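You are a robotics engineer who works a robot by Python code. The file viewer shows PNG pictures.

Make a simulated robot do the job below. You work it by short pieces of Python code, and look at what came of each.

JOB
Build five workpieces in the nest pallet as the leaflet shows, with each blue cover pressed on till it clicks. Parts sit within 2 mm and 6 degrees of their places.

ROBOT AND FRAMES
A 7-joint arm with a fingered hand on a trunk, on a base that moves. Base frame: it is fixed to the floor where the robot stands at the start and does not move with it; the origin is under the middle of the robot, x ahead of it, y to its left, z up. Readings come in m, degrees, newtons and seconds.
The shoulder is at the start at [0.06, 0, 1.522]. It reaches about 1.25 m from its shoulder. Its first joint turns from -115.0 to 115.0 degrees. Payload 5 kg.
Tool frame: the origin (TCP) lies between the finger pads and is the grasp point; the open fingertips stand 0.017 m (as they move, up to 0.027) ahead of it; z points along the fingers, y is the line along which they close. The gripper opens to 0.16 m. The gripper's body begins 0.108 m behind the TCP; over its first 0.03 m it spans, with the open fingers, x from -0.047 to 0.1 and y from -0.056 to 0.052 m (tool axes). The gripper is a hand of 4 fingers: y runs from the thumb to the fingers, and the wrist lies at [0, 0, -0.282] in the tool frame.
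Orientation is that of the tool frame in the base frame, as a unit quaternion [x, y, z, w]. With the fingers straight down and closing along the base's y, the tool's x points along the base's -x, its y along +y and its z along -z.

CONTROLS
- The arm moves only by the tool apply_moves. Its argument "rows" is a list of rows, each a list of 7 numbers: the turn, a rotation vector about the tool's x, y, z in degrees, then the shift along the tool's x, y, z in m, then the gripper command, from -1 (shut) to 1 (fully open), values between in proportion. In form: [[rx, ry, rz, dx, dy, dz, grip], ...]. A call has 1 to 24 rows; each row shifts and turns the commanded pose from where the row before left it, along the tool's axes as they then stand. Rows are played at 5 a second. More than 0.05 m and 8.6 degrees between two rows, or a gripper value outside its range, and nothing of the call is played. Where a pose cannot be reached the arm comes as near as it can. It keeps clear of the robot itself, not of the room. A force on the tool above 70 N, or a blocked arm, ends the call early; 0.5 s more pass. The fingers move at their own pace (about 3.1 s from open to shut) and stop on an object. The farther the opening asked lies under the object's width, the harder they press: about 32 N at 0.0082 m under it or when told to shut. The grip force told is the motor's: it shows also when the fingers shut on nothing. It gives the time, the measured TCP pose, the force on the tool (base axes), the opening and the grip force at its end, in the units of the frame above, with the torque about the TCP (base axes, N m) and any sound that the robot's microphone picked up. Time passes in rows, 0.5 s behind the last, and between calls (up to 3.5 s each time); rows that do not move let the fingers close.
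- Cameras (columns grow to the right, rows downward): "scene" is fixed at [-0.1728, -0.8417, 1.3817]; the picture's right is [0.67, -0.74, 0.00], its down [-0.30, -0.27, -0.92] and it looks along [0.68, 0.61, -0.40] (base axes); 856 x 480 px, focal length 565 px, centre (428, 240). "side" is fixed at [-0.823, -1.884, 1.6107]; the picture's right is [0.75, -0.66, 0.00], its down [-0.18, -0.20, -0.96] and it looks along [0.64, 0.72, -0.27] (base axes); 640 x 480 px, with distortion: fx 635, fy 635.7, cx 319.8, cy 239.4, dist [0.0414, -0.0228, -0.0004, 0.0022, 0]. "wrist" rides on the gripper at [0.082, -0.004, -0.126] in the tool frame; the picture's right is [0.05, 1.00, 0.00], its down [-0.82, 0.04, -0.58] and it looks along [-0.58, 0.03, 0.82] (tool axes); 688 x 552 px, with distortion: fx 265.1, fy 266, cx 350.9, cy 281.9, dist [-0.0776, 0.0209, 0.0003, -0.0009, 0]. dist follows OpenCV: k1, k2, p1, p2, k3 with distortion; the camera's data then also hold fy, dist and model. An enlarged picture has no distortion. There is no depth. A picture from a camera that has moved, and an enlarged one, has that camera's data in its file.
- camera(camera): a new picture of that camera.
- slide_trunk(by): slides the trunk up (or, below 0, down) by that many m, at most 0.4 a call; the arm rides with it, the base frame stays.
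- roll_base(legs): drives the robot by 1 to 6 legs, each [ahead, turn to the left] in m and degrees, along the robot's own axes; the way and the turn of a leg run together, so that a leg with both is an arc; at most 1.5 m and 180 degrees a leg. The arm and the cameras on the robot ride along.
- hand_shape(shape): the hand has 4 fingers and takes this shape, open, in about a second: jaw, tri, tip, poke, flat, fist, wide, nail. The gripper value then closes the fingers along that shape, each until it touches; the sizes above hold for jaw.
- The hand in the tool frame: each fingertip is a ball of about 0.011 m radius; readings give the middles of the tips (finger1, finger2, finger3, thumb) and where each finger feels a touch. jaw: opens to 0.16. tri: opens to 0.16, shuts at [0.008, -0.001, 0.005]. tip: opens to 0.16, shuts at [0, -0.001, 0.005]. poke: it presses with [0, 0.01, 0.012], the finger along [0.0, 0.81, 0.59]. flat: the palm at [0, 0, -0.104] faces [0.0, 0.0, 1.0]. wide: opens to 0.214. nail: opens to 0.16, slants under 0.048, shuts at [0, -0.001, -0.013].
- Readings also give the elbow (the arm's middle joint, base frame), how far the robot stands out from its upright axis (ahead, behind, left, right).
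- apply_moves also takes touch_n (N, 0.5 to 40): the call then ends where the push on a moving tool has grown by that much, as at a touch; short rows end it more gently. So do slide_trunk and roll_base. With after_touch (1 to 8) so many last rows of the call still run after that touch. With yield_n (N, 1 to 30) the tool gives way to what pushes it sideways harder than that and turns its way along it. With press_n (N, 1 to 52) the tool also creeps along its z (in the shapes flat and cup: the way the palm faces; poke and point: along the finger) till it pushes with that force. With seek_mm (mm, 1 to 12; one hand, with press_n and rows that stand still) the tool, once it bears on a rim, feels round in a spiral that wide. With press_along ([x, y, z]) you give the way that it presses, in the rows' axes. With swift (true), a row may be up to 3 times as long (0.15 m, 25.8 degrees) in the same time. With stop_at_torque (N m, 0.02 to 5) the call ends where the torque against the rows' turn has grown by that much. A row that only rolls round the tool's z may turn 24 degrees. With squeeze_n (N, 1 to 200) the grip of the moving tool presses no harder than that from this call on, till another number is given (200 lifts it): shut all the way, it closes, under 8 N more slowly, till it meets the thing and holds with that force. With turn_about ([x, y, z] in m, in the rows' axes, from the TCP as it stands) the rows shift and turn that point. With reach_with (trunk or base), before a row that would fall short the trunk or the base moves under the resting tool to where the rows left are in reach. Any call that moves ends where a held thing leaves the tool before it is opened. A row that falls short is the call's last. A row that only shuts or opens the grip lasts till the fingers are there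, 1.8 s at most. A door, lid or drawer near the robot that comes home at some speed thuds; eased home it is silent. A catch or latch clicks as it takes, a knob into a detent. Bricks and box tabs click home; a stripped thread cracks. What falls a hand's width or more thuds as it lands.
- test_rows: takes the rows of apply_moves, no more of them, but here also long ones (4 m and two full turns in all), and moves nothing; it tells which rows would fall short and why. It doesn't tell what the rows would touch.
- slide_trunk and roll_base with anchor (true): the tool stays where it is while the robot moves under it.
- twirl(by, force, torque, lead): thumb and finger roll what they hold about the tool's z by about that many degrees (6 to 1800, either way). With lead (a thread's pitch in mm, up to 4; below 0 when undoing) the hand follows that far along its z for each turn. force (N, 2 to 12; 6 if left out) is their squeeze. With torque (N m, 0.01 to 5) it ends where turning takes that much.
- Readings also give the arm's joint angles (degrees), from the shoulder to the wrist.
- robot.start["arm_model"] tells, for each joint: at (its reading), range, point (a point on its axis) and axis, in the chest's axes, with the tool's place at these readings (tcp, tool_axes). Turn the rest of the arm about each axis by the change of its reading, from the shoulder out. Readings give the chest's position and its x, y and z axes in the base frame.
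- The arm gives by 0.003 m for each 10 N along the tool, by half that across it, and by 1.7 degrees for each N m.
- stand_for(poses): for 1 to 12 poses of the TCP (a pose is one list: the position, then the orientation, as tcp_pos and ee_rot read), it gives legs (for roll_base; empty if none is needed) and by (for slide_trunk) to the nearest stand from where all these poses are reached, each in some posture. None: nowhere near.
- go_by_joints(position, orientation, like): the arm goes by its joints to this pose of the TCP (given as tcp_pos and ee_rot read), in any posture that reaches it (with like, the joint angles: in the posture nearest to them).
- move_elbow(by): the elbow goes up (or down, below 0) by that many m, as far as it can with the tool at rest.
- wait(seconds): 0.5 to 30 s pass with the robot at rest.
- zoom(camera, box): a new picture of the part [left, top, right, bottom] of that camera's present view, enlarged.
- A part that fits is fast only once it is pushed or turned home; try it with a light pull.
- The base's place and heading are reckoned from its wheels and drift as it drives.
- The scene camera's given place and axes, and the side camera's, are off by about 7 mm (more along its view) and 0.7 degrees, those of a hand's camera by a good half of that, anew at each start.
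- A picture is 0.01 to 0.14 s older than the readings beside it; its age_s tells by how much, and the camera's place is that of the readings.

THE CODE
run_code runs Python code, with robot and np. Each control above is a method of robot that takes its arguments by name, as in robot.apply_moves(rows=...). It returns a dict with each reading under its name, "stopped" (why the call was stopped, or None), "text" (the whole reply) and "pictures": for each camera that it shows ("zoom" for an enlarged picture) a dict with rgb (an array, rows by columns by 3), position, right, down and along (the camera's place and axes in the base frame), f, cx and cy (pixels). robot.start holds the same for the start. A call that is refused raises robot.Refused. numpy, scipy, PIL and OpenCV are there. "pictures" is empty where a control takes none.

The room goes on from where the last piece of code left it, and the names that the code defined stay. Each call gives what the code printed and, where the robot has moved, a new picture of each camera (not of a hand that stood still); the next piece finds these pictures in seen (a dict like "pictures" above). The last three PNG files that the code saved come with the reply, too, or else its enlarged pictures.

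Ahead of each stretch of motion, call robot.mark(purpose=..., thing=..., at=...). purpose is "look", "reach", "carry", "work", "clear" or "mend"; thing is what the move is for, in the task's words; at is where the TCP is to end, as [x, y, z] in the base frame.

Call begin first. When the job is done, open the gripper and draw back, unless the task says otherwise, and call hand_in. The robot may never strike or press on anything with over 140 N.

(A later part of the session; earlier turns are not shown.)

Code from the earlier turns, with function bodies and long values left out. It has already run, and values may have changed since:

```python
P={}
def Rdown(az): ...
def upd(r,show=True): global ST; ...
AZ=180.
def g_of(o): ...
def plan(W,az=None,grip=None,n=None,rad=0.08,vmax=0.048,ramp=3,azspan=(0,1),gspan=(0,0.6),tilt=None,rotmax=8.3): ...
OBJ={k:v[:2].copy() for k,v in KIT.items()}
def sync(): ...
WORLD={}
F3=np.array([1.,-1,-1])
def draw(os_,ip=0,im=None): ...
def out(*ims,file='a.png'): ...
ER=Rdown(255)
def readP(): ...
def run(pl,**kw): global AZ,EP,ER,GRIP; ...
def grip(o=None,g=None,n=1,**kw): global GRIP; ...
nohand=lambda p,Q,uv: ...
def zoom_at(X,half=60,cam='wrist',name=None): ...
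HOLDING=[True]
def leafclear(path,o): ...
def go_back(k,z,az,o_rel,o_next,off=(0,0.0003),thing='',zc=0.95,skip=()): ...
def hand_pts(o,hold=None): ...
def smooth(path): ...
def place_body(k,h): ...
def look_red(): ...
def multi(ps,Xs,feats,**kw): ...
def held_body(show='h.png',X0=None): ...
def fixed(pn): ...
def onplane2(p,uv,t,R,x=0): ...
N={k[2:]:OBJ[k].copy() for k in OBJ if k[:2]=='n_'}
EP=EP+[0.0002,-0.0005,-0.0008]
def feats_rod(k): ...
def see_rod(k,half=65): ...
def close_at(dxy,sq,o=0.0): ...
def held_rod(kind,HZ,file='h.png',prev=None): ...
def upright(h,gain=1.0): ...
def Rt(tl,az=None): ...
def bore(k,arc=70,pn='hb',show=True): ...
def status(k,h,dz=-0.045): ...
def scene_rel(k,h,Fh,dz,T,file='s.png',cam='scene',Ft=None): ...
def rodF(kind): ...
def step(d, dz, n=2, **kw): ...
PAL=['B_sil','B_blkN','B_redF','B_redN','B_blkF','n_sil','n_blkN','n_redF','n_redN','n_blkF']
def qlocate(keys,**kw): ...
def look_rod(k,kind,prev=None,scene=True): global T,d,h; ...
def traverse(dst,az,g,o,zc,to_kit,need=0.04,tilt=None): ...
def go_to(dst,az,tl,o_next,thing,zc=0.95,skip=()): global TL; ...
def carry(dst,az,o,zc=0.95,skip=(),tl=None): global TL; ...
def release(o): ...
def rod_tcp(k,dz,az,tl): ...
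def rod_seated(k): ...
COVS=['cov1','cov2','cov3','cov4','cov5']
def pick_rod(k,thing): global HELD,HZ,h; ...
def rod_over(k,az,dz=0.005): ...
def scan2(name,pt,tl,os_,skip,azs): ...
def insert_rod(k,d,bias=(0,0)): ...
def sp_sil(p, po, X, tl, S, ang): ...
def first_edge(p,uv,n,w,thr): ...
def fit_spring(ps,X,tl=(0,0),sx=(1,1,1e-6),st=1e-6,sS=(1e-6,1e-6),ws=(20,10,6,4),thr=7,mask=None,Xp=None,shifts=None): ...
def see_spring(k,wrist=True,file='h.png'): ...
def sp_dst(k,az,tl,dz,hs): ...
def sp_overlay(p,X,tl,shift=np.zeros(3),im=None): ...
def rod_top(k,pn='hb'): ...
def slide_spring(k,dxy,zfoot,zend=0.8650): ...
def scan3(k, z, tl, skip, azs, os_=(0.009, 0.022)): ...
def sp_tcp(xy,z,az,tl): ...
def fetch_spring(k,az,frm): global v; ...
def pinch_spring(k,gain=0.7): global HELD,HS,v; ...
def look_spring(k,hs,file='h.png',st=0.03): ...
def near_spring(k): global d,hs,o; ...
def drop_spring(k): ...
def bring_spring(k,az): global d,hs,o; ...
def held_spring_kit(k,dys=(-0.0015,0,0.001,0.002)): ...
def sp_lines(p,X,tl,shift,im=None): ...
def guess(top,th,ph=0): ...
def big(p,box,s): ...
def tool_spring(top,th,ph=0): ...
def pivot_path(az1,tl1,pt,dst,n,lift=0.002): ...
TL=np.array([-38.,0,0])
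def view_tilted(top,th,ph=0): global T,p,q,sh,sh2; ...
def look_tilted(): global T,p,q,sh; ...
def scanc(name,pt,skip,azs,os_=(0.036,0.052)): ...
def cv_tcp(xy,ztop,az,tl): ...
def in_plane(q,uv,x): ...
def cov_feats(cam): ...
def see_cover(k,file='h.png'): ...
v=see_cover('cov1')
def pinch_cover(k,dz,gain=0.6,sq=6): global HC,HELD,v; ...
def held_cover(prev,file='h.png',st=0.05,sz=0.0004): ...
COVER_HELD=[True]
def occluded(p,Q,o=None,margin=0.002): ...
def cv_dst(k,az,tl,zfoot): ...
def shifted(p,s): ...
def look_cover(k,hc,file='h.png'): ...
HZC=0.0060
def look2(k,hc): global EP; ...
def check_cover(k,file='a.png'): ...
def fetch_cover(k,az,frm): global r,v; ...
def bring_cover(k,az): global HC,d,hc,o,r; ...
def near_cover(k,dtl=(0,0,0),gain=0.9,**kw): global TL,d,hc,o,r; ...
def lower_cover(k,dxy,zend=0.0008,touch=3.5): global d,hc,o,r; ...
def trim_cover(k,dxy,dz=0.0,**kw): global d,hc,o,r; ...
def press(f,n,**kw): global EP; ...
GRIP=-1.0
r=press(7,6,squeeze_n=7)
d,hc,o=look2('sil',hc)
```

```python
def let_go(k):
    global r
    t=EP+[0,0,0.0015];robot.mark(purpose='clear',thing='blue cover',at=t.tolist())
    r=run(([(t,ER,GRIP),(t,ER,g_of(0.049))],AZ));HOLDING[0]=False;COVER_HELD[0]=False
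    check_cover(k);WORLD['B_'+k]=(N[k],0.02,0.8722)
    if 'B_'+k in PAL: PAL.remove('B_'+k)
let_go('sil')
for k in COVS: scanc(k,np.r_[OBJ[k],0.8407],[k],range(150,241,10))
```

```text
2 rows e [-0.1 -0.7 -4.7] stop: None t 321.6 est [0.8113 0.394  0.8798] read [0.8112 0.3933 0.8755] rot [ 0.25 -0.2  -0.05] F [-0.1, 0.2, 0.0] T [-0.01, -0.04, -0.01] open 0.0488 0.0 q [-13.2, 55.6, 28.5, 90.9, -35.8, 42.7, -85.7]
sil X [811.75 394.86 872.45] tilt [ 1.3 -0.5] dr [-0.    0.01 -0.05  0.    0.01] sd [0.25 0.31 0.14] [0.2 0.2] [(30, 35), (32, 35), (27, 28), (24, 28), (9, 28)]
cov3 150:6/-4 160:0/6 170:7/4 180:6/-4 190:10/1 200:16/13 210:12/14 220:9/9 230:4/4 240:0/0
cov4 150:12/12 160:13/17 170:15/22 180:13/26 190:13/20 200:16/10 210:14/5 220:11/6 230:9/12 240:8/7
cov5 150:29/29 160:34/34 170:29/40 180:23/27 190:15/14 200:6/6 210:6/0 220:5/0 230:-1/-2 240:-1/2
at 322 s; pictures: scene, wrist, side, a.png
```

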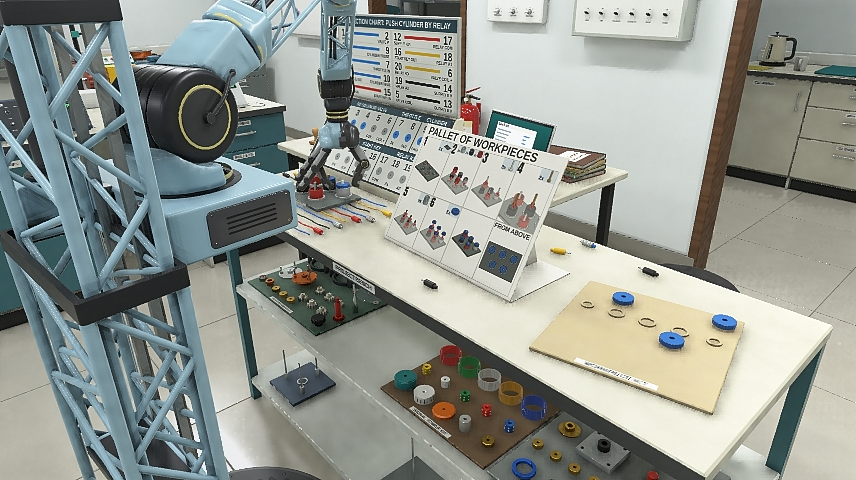

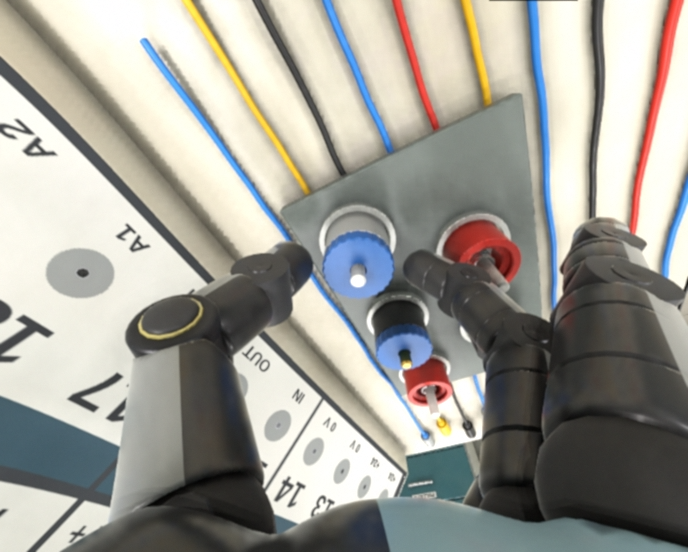

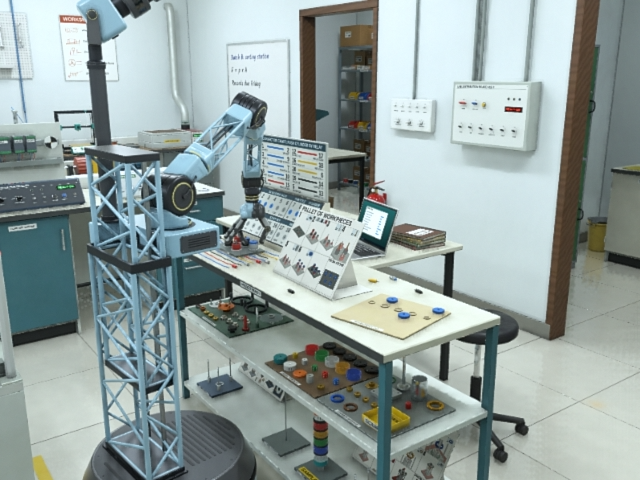

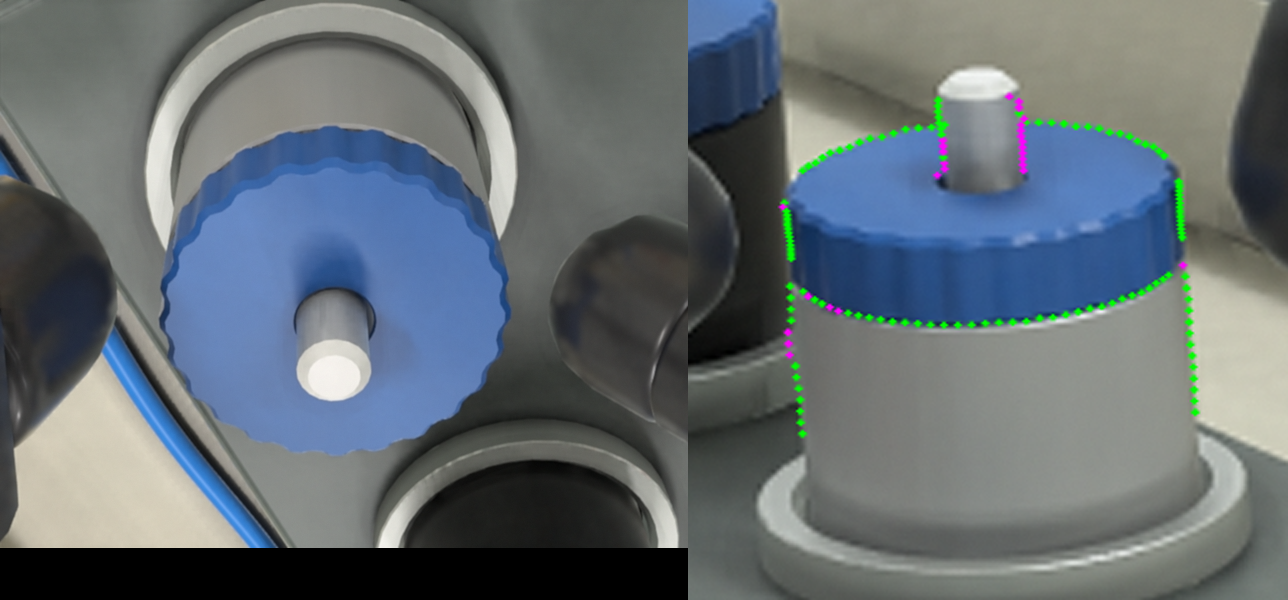

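```python
EP[2]=0.8762;CV_T=[0,0,0]
fetch_cover('cov3',203,'sil')
```

```text
path 1.162 via [0.63, 0.13] [0.62, -0.31] (0.18, 0.82) fixture clearance 0.041
clearance (np.float64(12.9), 'B_redN')
24 rows swift e [-2.1 -2.   0.3] stop: None t 326.9 est [ 0.6951 -0.6028  0.868 ] read [ 0.695  -0.6029  0.868 ] rot [ 0.09 -0.32  0.29] F [-0.7, 0.8, 0.6] T [-0.03, 0.01, -0.02] open 0.0488 0.1 q [59.6, 57.7, 15.0, 80.8, -18.1, 43.8, -150.9]
2 marks; locate: est [ 0.6951 -0.6028  0.868 ] -> [ 0.6954 -0.6032  0.8687] res [-0.
cov3 X [ 695.73 -602.02  840.7 ] tilt [-0.  0.] dr [0.01 0.03 0.08] sd [0.03 0.03 0.  ] [0. 0.] [(41, 45), (8, 37), (7, 35)]
  top in tool [-0.61  1.02 28.04]
  vs map [-0.2 -0. ]
6 rows e [0.2 1.9 0.8] stop: None t 328.6 est [ 0.696  -0.6016  0.8465] read [ 0.6961 -0.6     0.8472] rot [ 0.04 -0.22  0.24] F [1.1, 0.5, 2.3] T [0.06, -0.02, -0.06] open 0.0489 0.1 q [59.3, 59.3, 14.7, 80.6, -18.4, 42.3, -150.5]
    ['touch: [-, [0.0046, 0.0343, 0.0183], -, -]']
2 marks; locate: est [ 0.696  -0.6016  0.8465] -> [ 0.6962 -0.6005  0.8475] res [ 0.
cov3 X [ 695.75 -602.02  840.7 ] tilt [-0.  0.] dr [0.02 0.04 0.11] sd [0.03 0.03 0.  ] [0. 0.] [(40, 45), (8, 37), (8, 35)]
  top in tool [ 1.07 -1.22  6.77]
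[[0.0307, 0.1246, -0.0154], [0.0004, 0.0349, 0.0061], [-0.0299, 0.1238, -0.0151], [0.0004, -0.0371, 0.0036]]
at 329 s; pictures: scene, wrist, side, h.png
```

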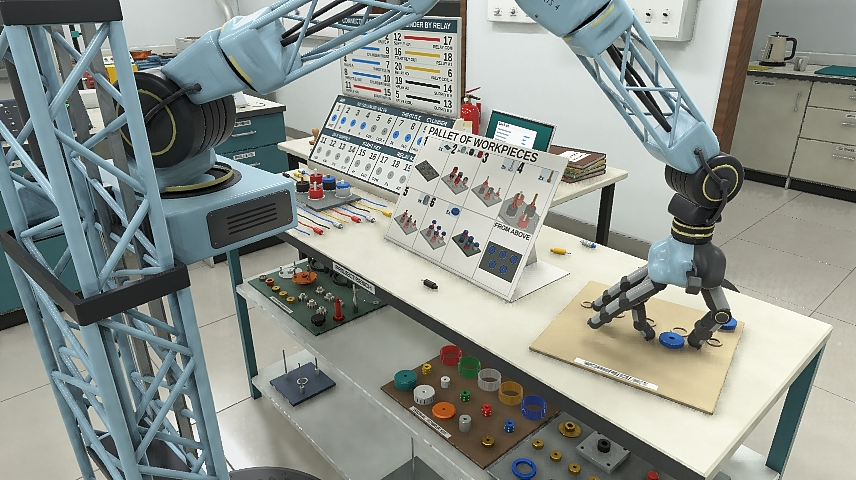

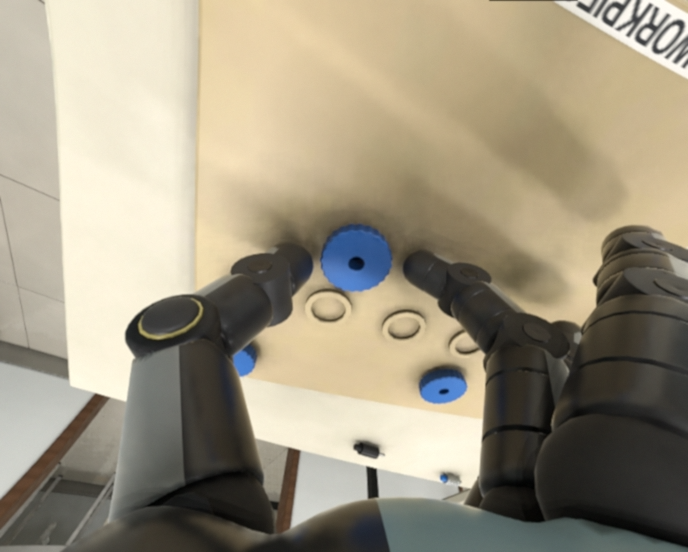

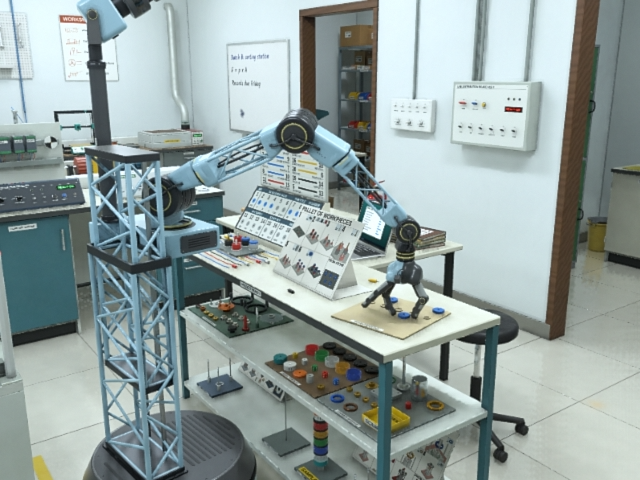

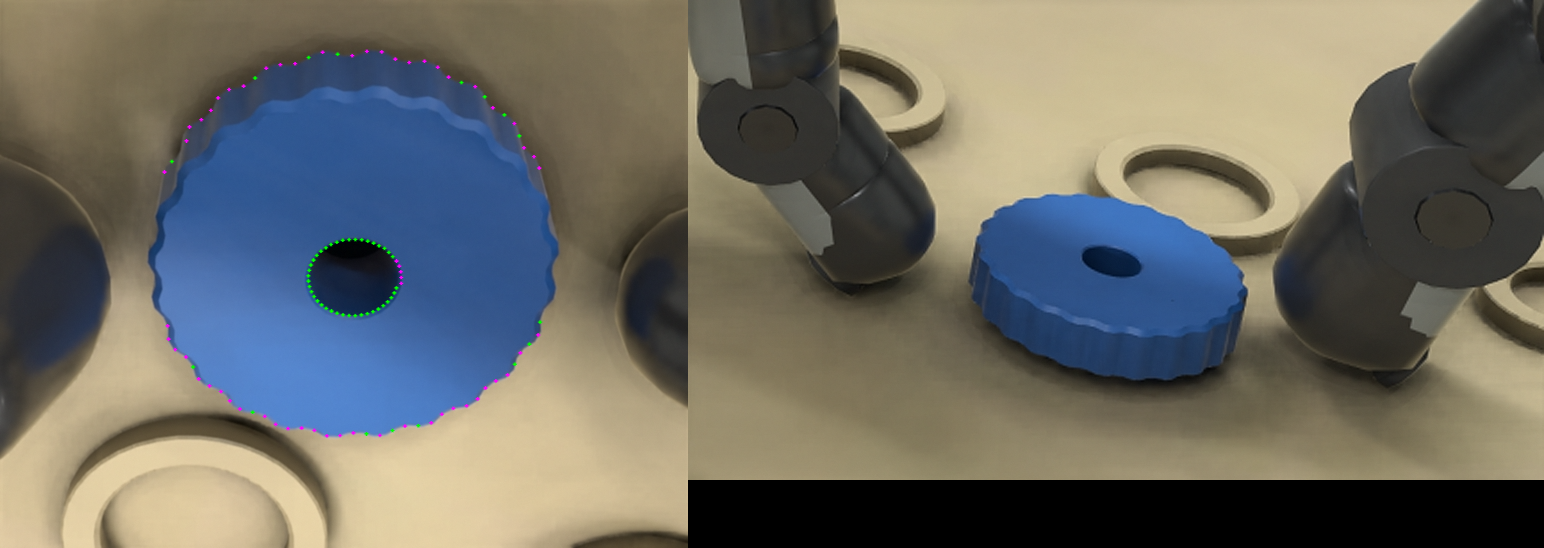

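```python
pinch_cover('cov3',0.0,0.0,sq=7)
HC=held_cover(dict(X=np.r_[(v*F3)[:2],-0.006],tl=np.array([0.0,0])),st=0.002,file=None)
```

```text
trim [0. 0. 0.]
1 rows e [-1.1 -0.5 -0.6] stop: None t 329.9 est [ 0.6962 -0.6005  0.8474] read [ 0.6952 -0.601   0.8469] rot [ 0.2  -0.31  0.34] F [0.3, -0.7, 1.4] T [-0.02, -0.02, 0.01] open 0.0357 3.4 q [59.3, 59.3, 14.7, 80.7, -18.5, 42.2, -150.5]
    ['mean force: [0.24, 0.42, 1.54]', 'touch: [-, [0.0007, 0.021, 0.0075], -, [0.0008, -0.0207, 0.0087]]']
    tips [[0.0305, 0.1126, -0.0052], [-0.0005, 0.028, 0.0058], [-0.0295, 0.1119, -0.005], [0.0002, -0.0301, 0.0038]]
1 marks; locate: est [ 0.6962 -0.6005  0.8474] -> [ 0.6959 -0.6006  0.847 ] res [0.0
cov3 X [ 695.18 -600.86  840.7 ] tilt [0. 0.] dr [0.03 0.06 0.12] sd [0.03 0.03 0.  ] [0. 0.] [(40, 45), (6, 37), (6, 35)]
  top in tool [0.82 0.11 6.31]
held X [ 1.16 -0.04 -5.77] tilt [-0. -0.] dr [0.01 0.01 0.07] sd [0.18 0.03 0.29] [0.1 0.1] [(40, 45), (8, 37), (7, 35)]
   hole px [341.1 291. ]
at 330 s; pictures: scene, wrist, side, h.png
```

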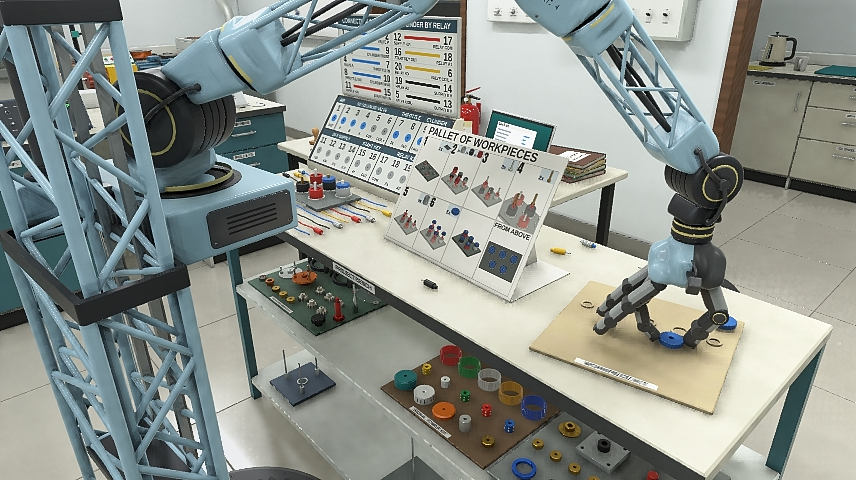

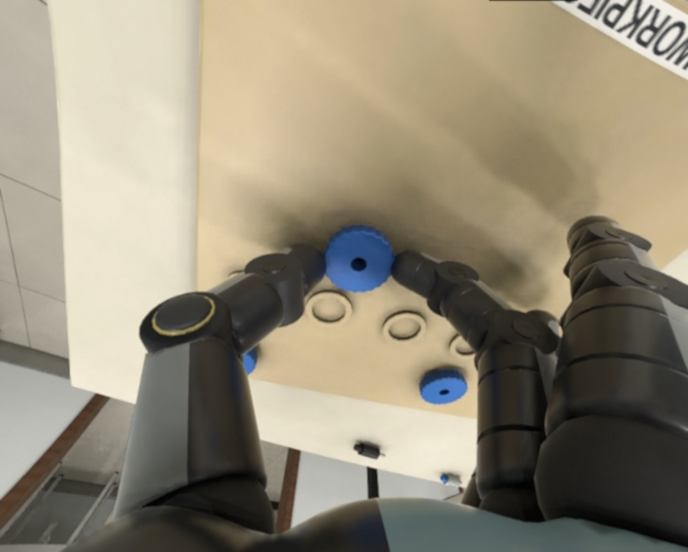

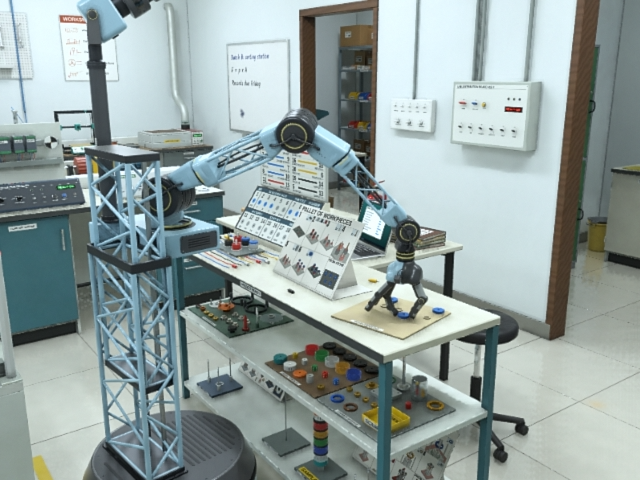

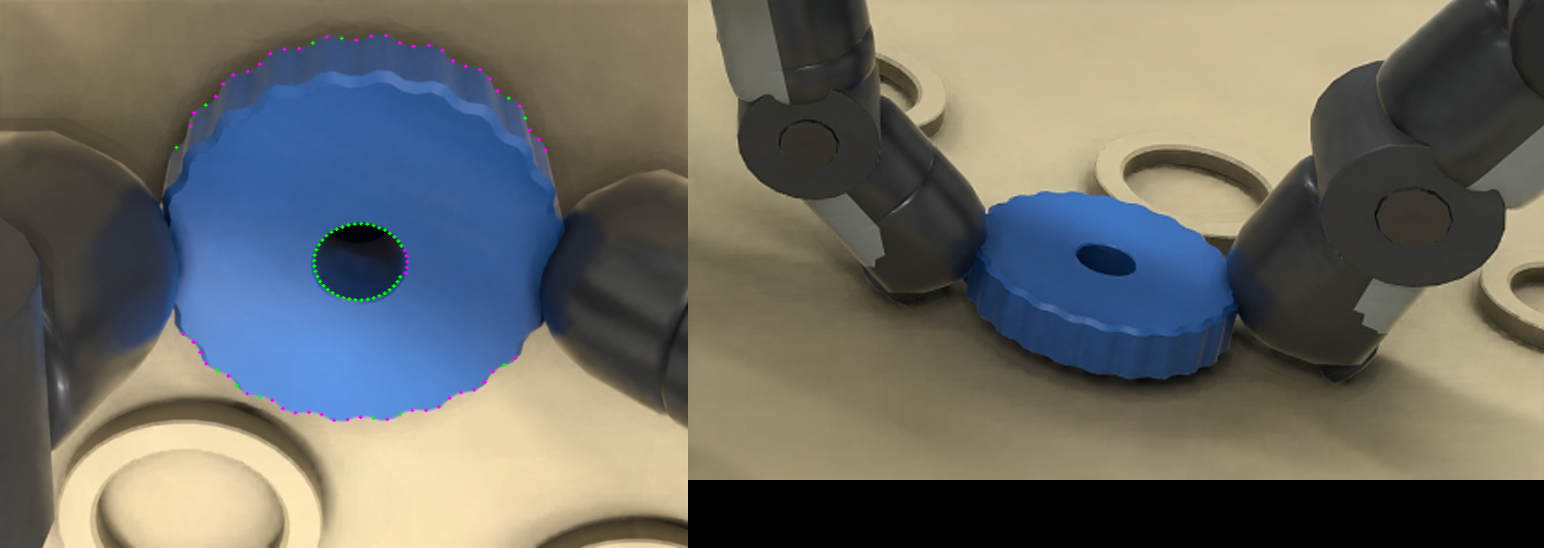

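```python
r=grip(g=-1.0,squeeze_n=6)
HC=held_cover(HC,st=0.002,file=None)
```

```text
grip stop: None t 330.4 est [ 0.6959 -0.6006  0.847 ] read [ 0.6951 -0.6009  0.8469] rot [ 0.17 -0.31  0.35] F [0.5, 0.1, 1.6] T [-0.03, 0.03, -0.02] open 0.0368 3.4 q [59.3, 59.3, 14.7, 80.6, -18.5, 42.2, -150.5]
    ['mean force: [0.09, -0.38, 0.63]', 'touch: [-, [0.0015, 0.0197, 0.0068], -, [0.0023, -0.0224, 0.0074]]']
    tips [[0.0296, 0.1104, -0.0033], [0.0004, 0.0283, 0.0061], [-0.03, 0.1087, -0.0028], [0.0002, -0.0301, 0.0038]]
held X [ 1.25 -0.25 -5.67] tilt [-0.  -0.1] dr [-0.   -0.01  0.05] sd [0.18 0.03 0.29] [0.1 0.1] [(41, 45), (7, 37), (7, 35)]
   hole px [343.6 290.8]
at 330 s; pictures: scene, wrist, side, 1228_zoom.png
```

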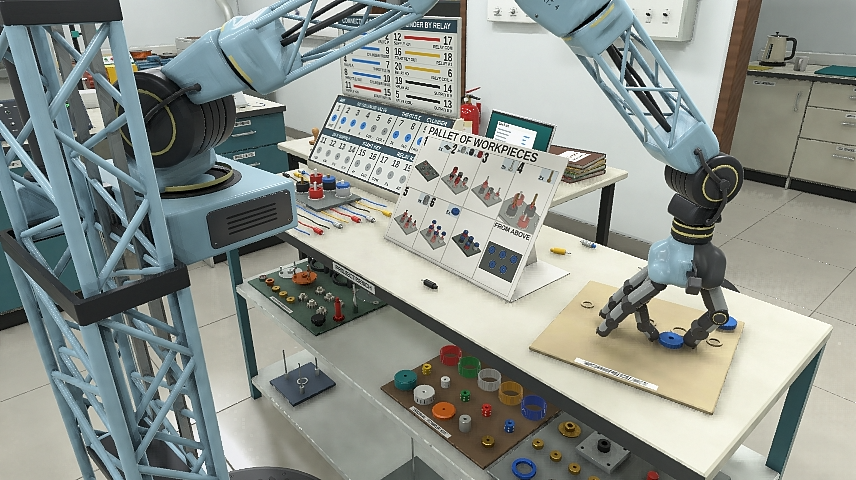

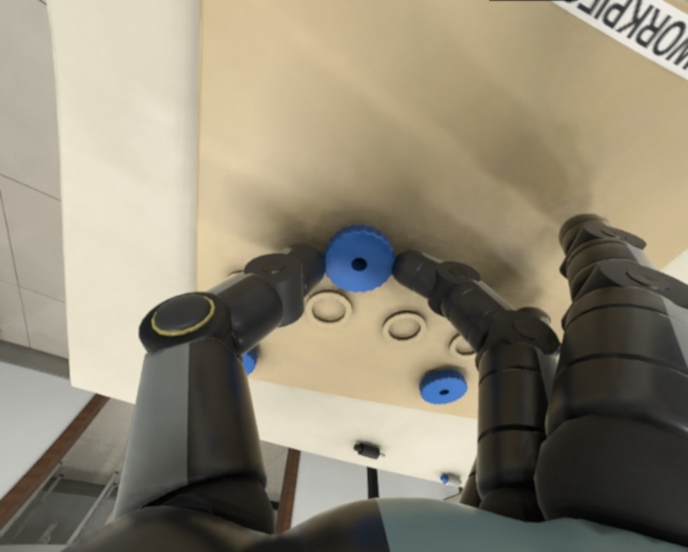

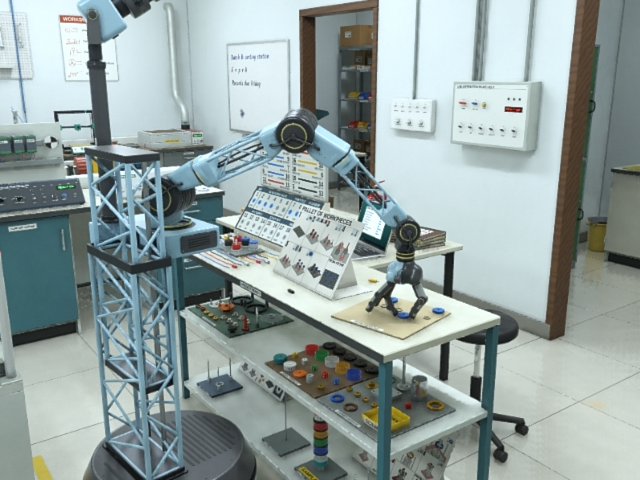

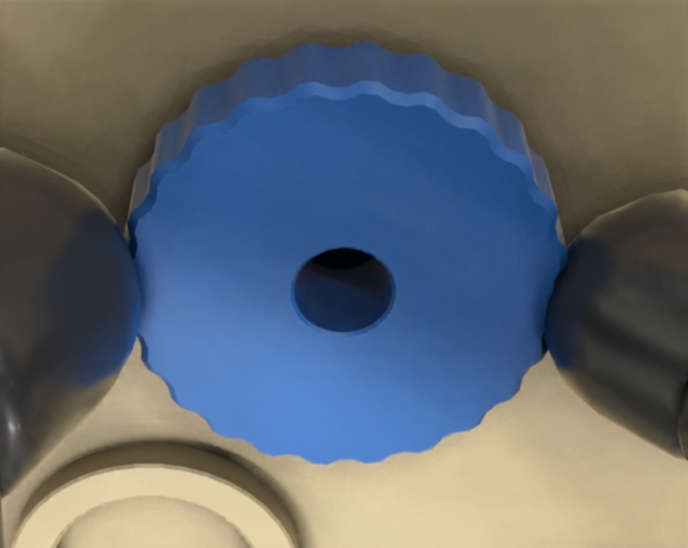

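```python
robot.mark(purpose='carry',thing='blue cover',at=(EP+[0,0,0.015]).tolist());HOLDING[0]=True
r=run(plan([EP+[0,0,0.015]],n=3,ramp=1.5,tilt=TL));print(r['fingertips'])
h1=held_cover(HC,file=None)
q=P[zoom_at(np.r_[OBJ['cov3'],0.855],40,'scene')];out(draw(h1),q['rgb'],file='h.png')
```

```text
3 rows e [ 0.1  1.  -0.9] stop: None t 331.3 est [ 0.696  -0.6005  0.8619] read [ 0.6961 -0.5997  0.8611] rot [ 0.15 -0.33  0.21] F [-0.5, 0.2, -0.9] T [0.03, 0.0, 0.01] open 0.0368 3.5 q [59.4, 58.1, 15.0, 81.0, -18.3, 43.0, -150.5]
    ['touch: [-, [0.0025, 0.0212, 0.0076], -, [0.0002, -0.0199, 0.0071]]']
[[0.0295, 0.1092, -0.0035], [0.0004, 0.0283, 0.0061], [-0.03, 0.1087, -0.0028], [0.0002, -0.0301, 0.0038]]
held X [ 1.4  -0.29 -5.63] tilt [-0.3  0. ] dr [ 0.04  0.01 -0.03] sd [0.18 0.04 0.31] [0.3 0.4] [(38, 45), (7, 37), (8, 35)]
   hole px [344.2 289.6]
at 331 s; pictures: scene, wrist, side, h.png
```

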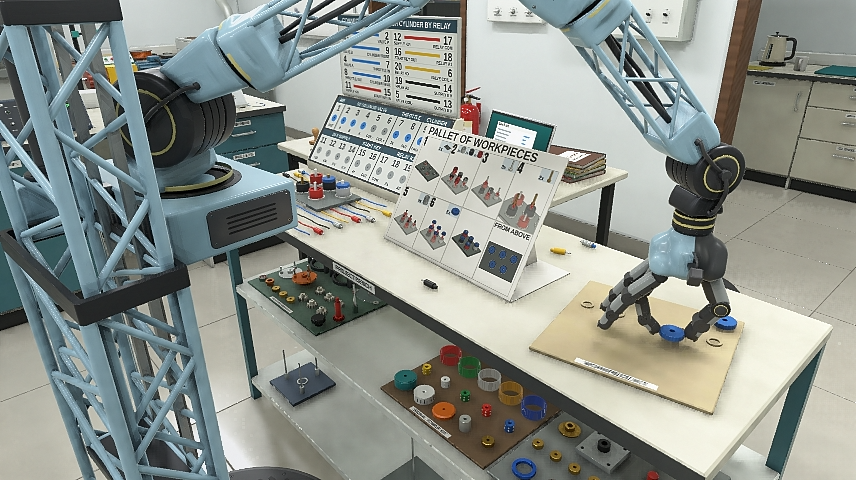

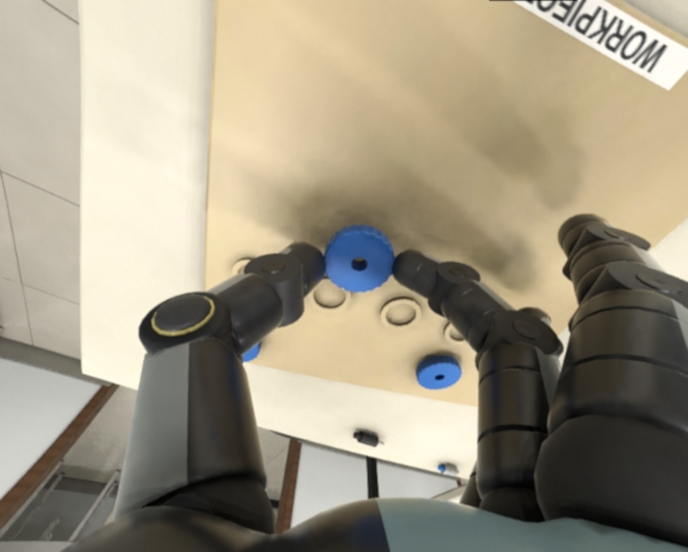

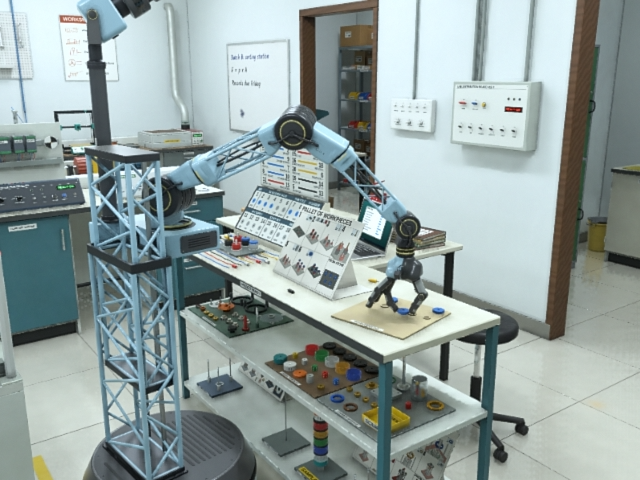

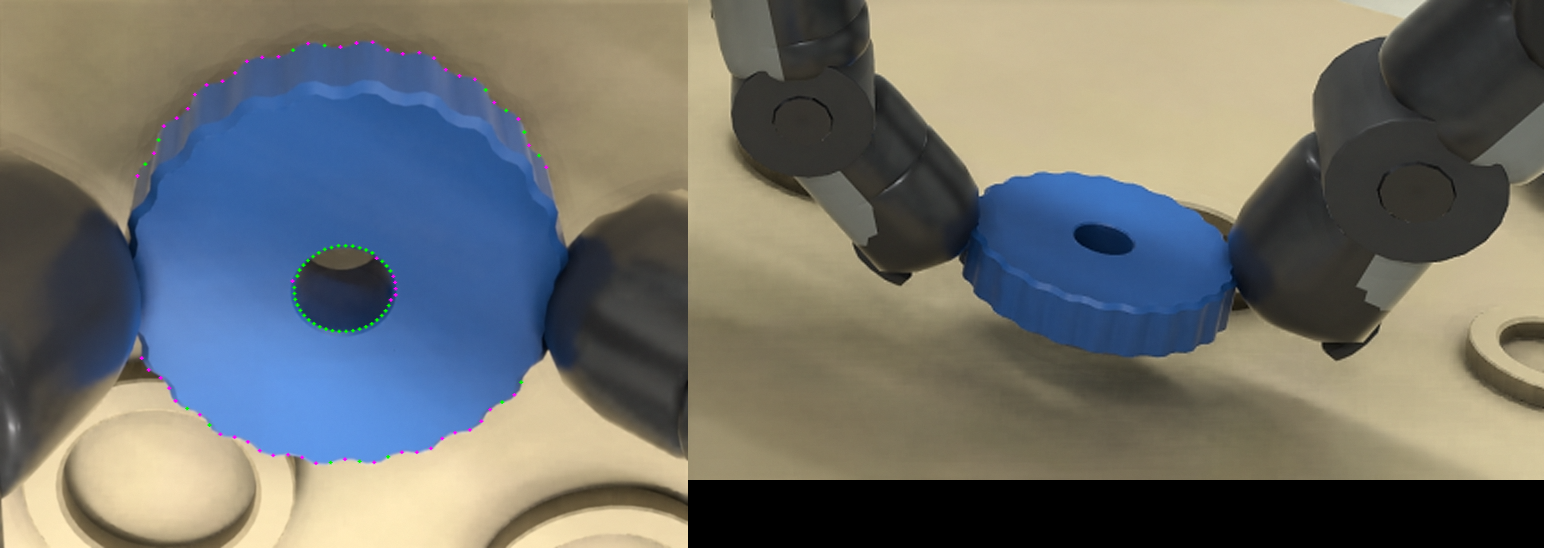

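```python
def bring_cover(k,az,tl=(0,0,0)):
    global d,hc,o,r,HC
    COVER_HELD[0]=True;tl=np.array(tl,float)
    dst=cv_dst(k,az,tl,0.8837+0.008)+[-0.0008,-0.0015,0.0005];r=carry(dst,az,0.036,tl=tl)
    qlocate(PAL);HC=held_cover(dict(X=np.r_[HC['X'][:2],-HZC],tl=HC['tl']),file=None);d,hc,o=look2(k,HC)
HC=h1
bring_cover('redF',230)
```

```text
path 1.277 via [0.62, -0.31] [0.66, 0.13] (0.18, 0.82) fixture clearance 0.0406
clearance (np.float64(19.0), 'R_redF')
24 rows swift e [ 1.1  0.3 -1.7] stop: None t 336.9 est [0.8321 0.5459 0.9075] read [0.8321 0.5459 0.9074] rot [-0.04  0.03  0.1 ] F [0.6, 0.0, -0.3] T [-0.03, 0.01, 0.0] open 0.0346 5.6 q [-29.2, 61.2, 20.9, 68.5, -22.5, 54.3, -86.6]
    ['touch: [-, [0.0008, 0.0204, 0.0073], -, [0.0004, -0.0197, 0.0076]]']
    tips [[0.0306, 0.0954, 0.0052], [0.0001, 0.0285, 0.0067], [-0.0299, 0.0955, 0.0043], [0.0004, -0.0289, 0.0044]]
4 marks; locate: est [0.8321 0.5459 0.9075] -> [0.8324 0.547  0.9091] res [-0.1  -0.
held X [ 0.98 -0.05 -5.78] tilt [-1.2 -0.1] dr [ 0.09  0.05 -0.03] sd [0.19 0.04 0.31] [0.3 0.4] [(32, 45), (6, 37), (7, 35)]
   hole px [341.  292.7]
body [ 0.59  0.32 -0.  ] [(47, 50), (27, 35), (22, 28)] nest [0.13 0.26] [(36, 37), (20, 30)]
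scene shift [-0.4 -0.5 -0.1] [(3, 35), (23, 28), (28, 42), (28, 30)] cover [(35, 45), (9, 37), (7, 35), (34, 45), (24, 37), (16, 35)]
foot-body mm [ 0.91  0.7  26.45] tool [ -1.12  -0.25 -26.45] lean [ 0.9 -1.2] top in tool [0.97 0.1  5.88] top z 0.9013
at 337 s; pictures: scene, wrist, side, h.png
```

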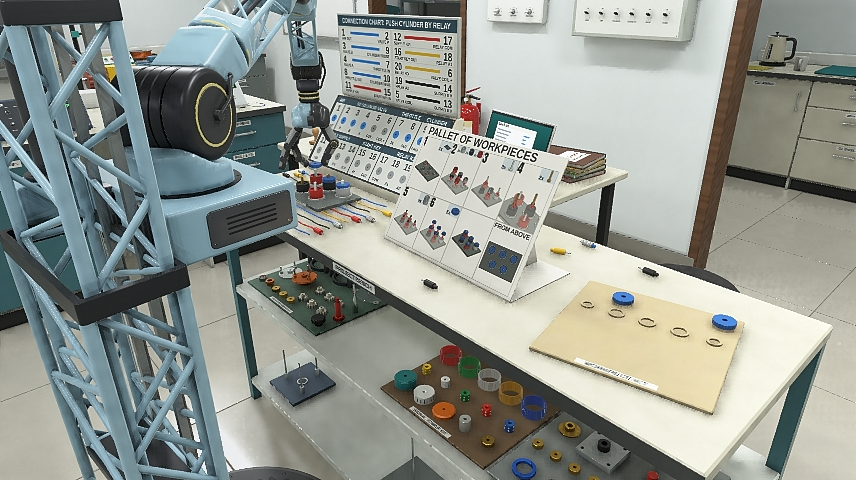

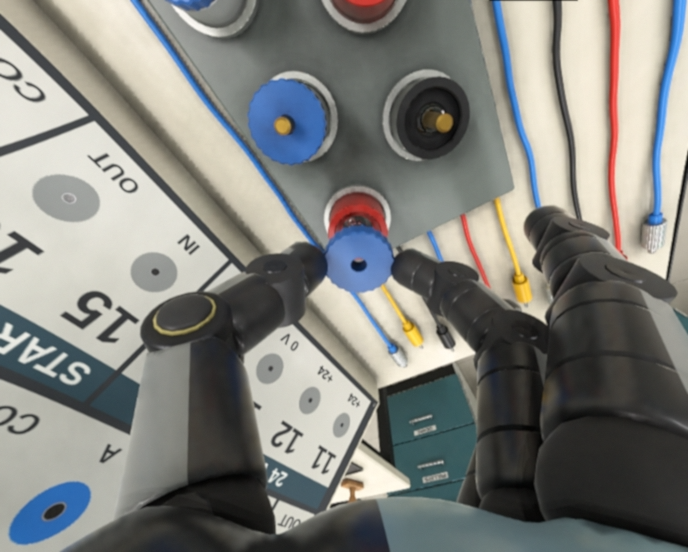

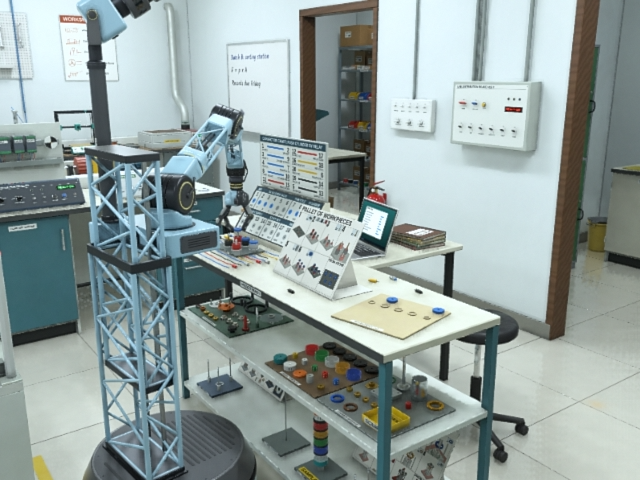

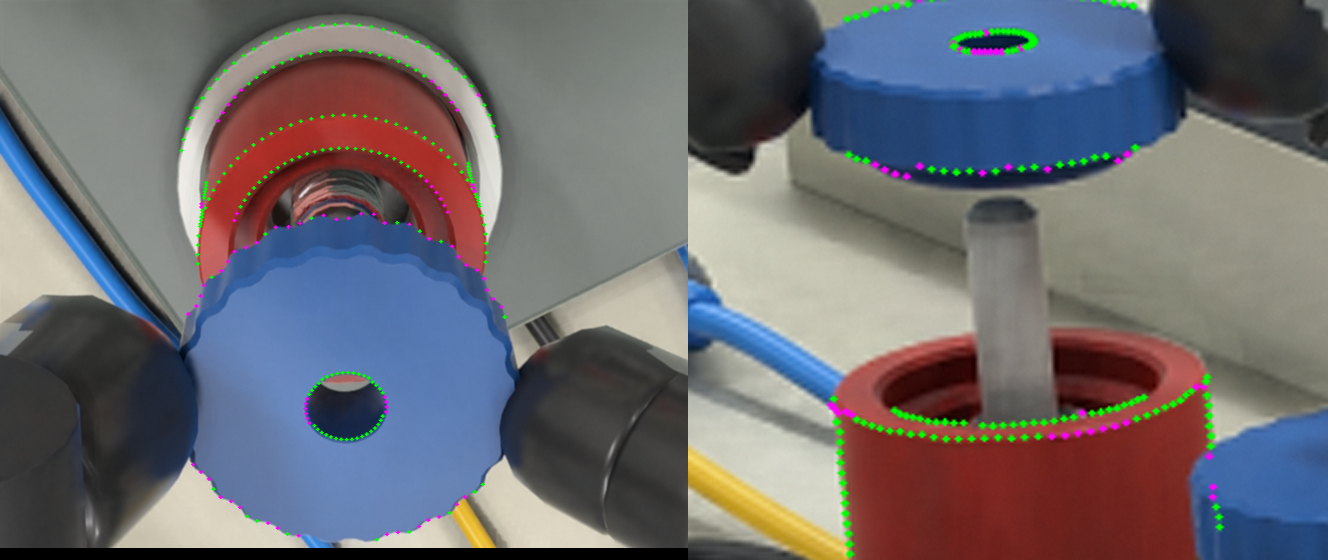

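```python
d=d+Rdown(AZ).apply([0.0002,-0.0003,0])
near_cover('redF',(0.8,0,0))
```

```text
3 rows e [ 0.1 -1.4  0.1] stop: None t 337.7 est [0.8319 0.5474 0.9019] read [0.832  0.5462 0.902 ] rot [-0.13  0.15  0.21] F [-0.2, -0.4, 0.0] T [0.03, 0.0, -0.01] open 0.0346 6.2 q [-29.8, 61.4, 20.3, 68.6, -23.0, 53.9, -85.9]
    ['touch: [-, [0.0007, 0.0199, 0.007], -, [0.0003, -0.02, 0.0078]]']
4 marks; locate: est [0.8319 0.5474 0.9019] -> [0.8322 0.5466 0.904 ] res [-0.05 -0.
body [ 0.52  0.18 -0.  ] [(43, 50), (27, 35), (26, 28)] nest [0.04 0.1 ] [(33, 37), (19, 30)]
scene shift [-0.3 -0.4 -0.2] [(4, 35), (22, 28), (28, 42), (29, 30)] cover [(29, 45), (10, 37), (8, 35), (41, 45), (23, 37), (18, 35)]
foot-body mm [ 0.8   0.05 21.97] tool [ -0.56  -0.89 -21.96] lean [ 0.8 -0.2] top in tool [0.93 0.11 5.91] top z 0.8969
at 338 s; pictures: scene, wrist, side, h.png
```

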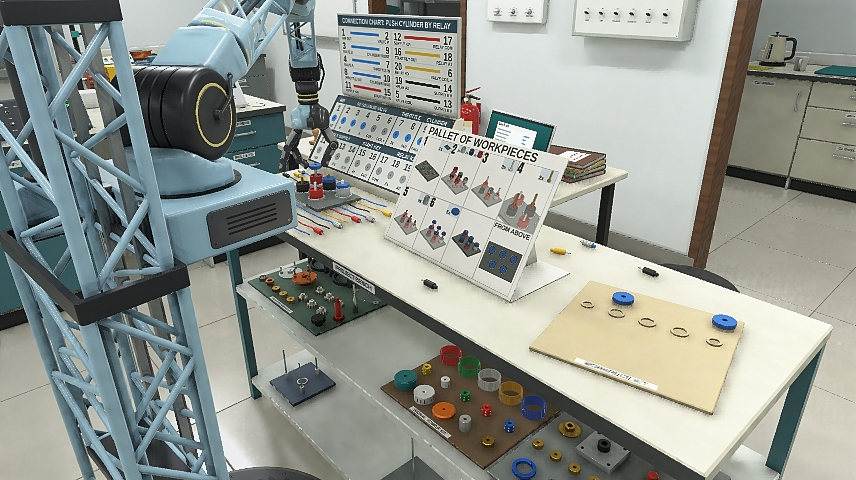

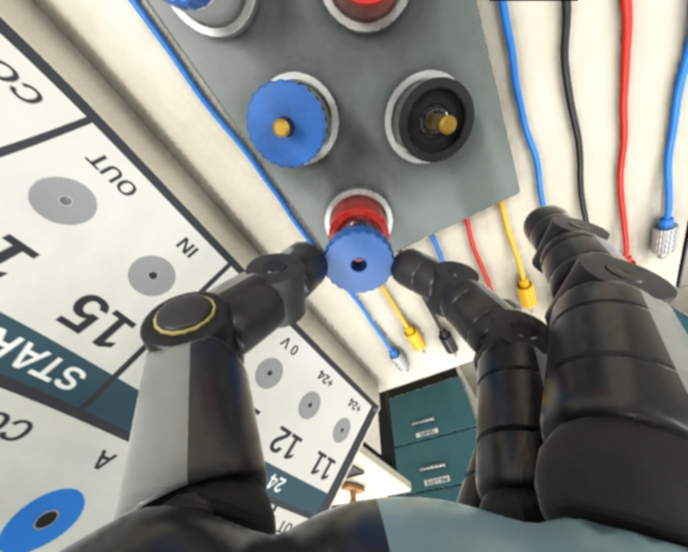

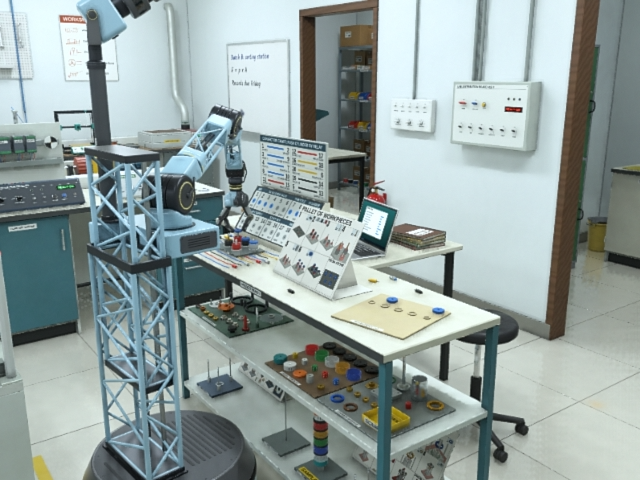

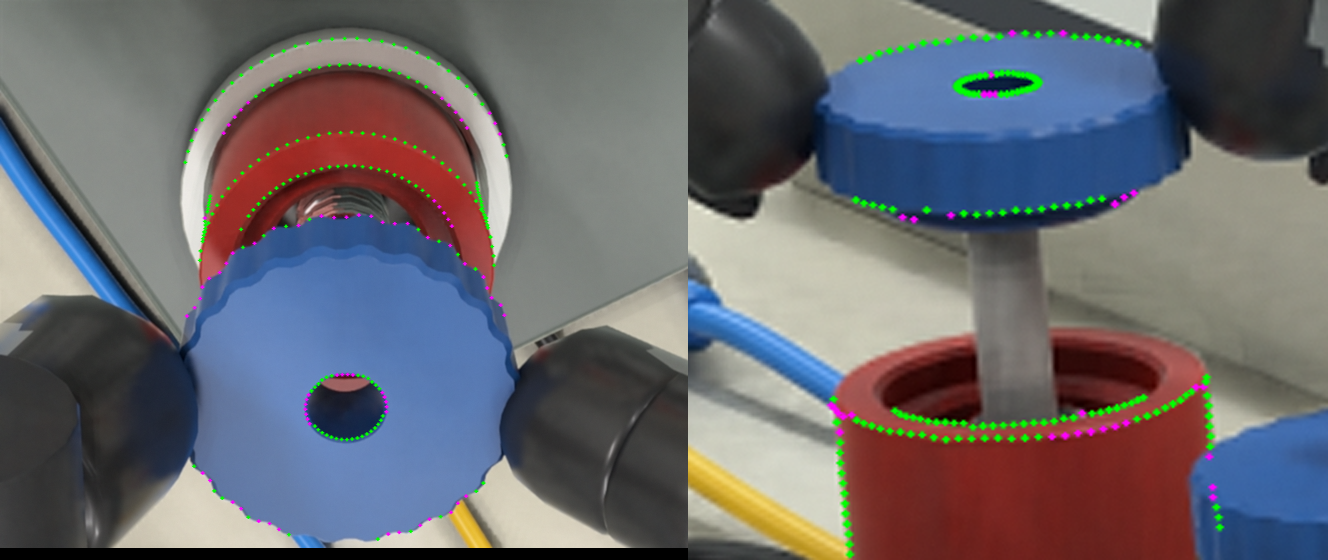

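```python
lower_cover('redF',[0.0009,-0.0004])
```

```text
8 rows e [-0.7 -1.3 -1.2] stop: None t 339.7 est [0.8315 0.5473 0.8814] read [0.8309 0.5461 0.8804] rot [-0.16  0.17  0.17] F [-0.5, -0.1, 0.0] T [-0.01, 0.01, -0.01] open 0.0346 6.3 q [-30.0, 63.0, 20.0, 68.3, -23.4, 52.7, -85.7]
    ['touch: [-, [0.0007, 0.0206, 0.0063], -, [0.0008, -0.0204, 0.0081]]']
4 marks; locate: est [0.8315 0.5473 0.8814] -> [0.8318 0.5469 0.8822] res [-0.09 -0.
body [ 0.72  0.67 -0.  ] [(23, 50), (0, 35), (7, 28)] nest [0.23 0.25] [(35, 37), (20, 30)]
scene shift [-0.1 -0.3  0.2] [(19, 35), (22, 28)] cover [(12, 45), (8, 37), (7, 35), (13, 45), (18, 37), (19, 35)]
foot-body mm [ 1.06  0.83 -1.33] tool [-1.32 -0.26  1.33] lean [ 1.5 -0.4] top in tool [1.08 0.16 5.86] top z 0.8736
at 340 s; pictures: scene, wrist, side, h.png
```

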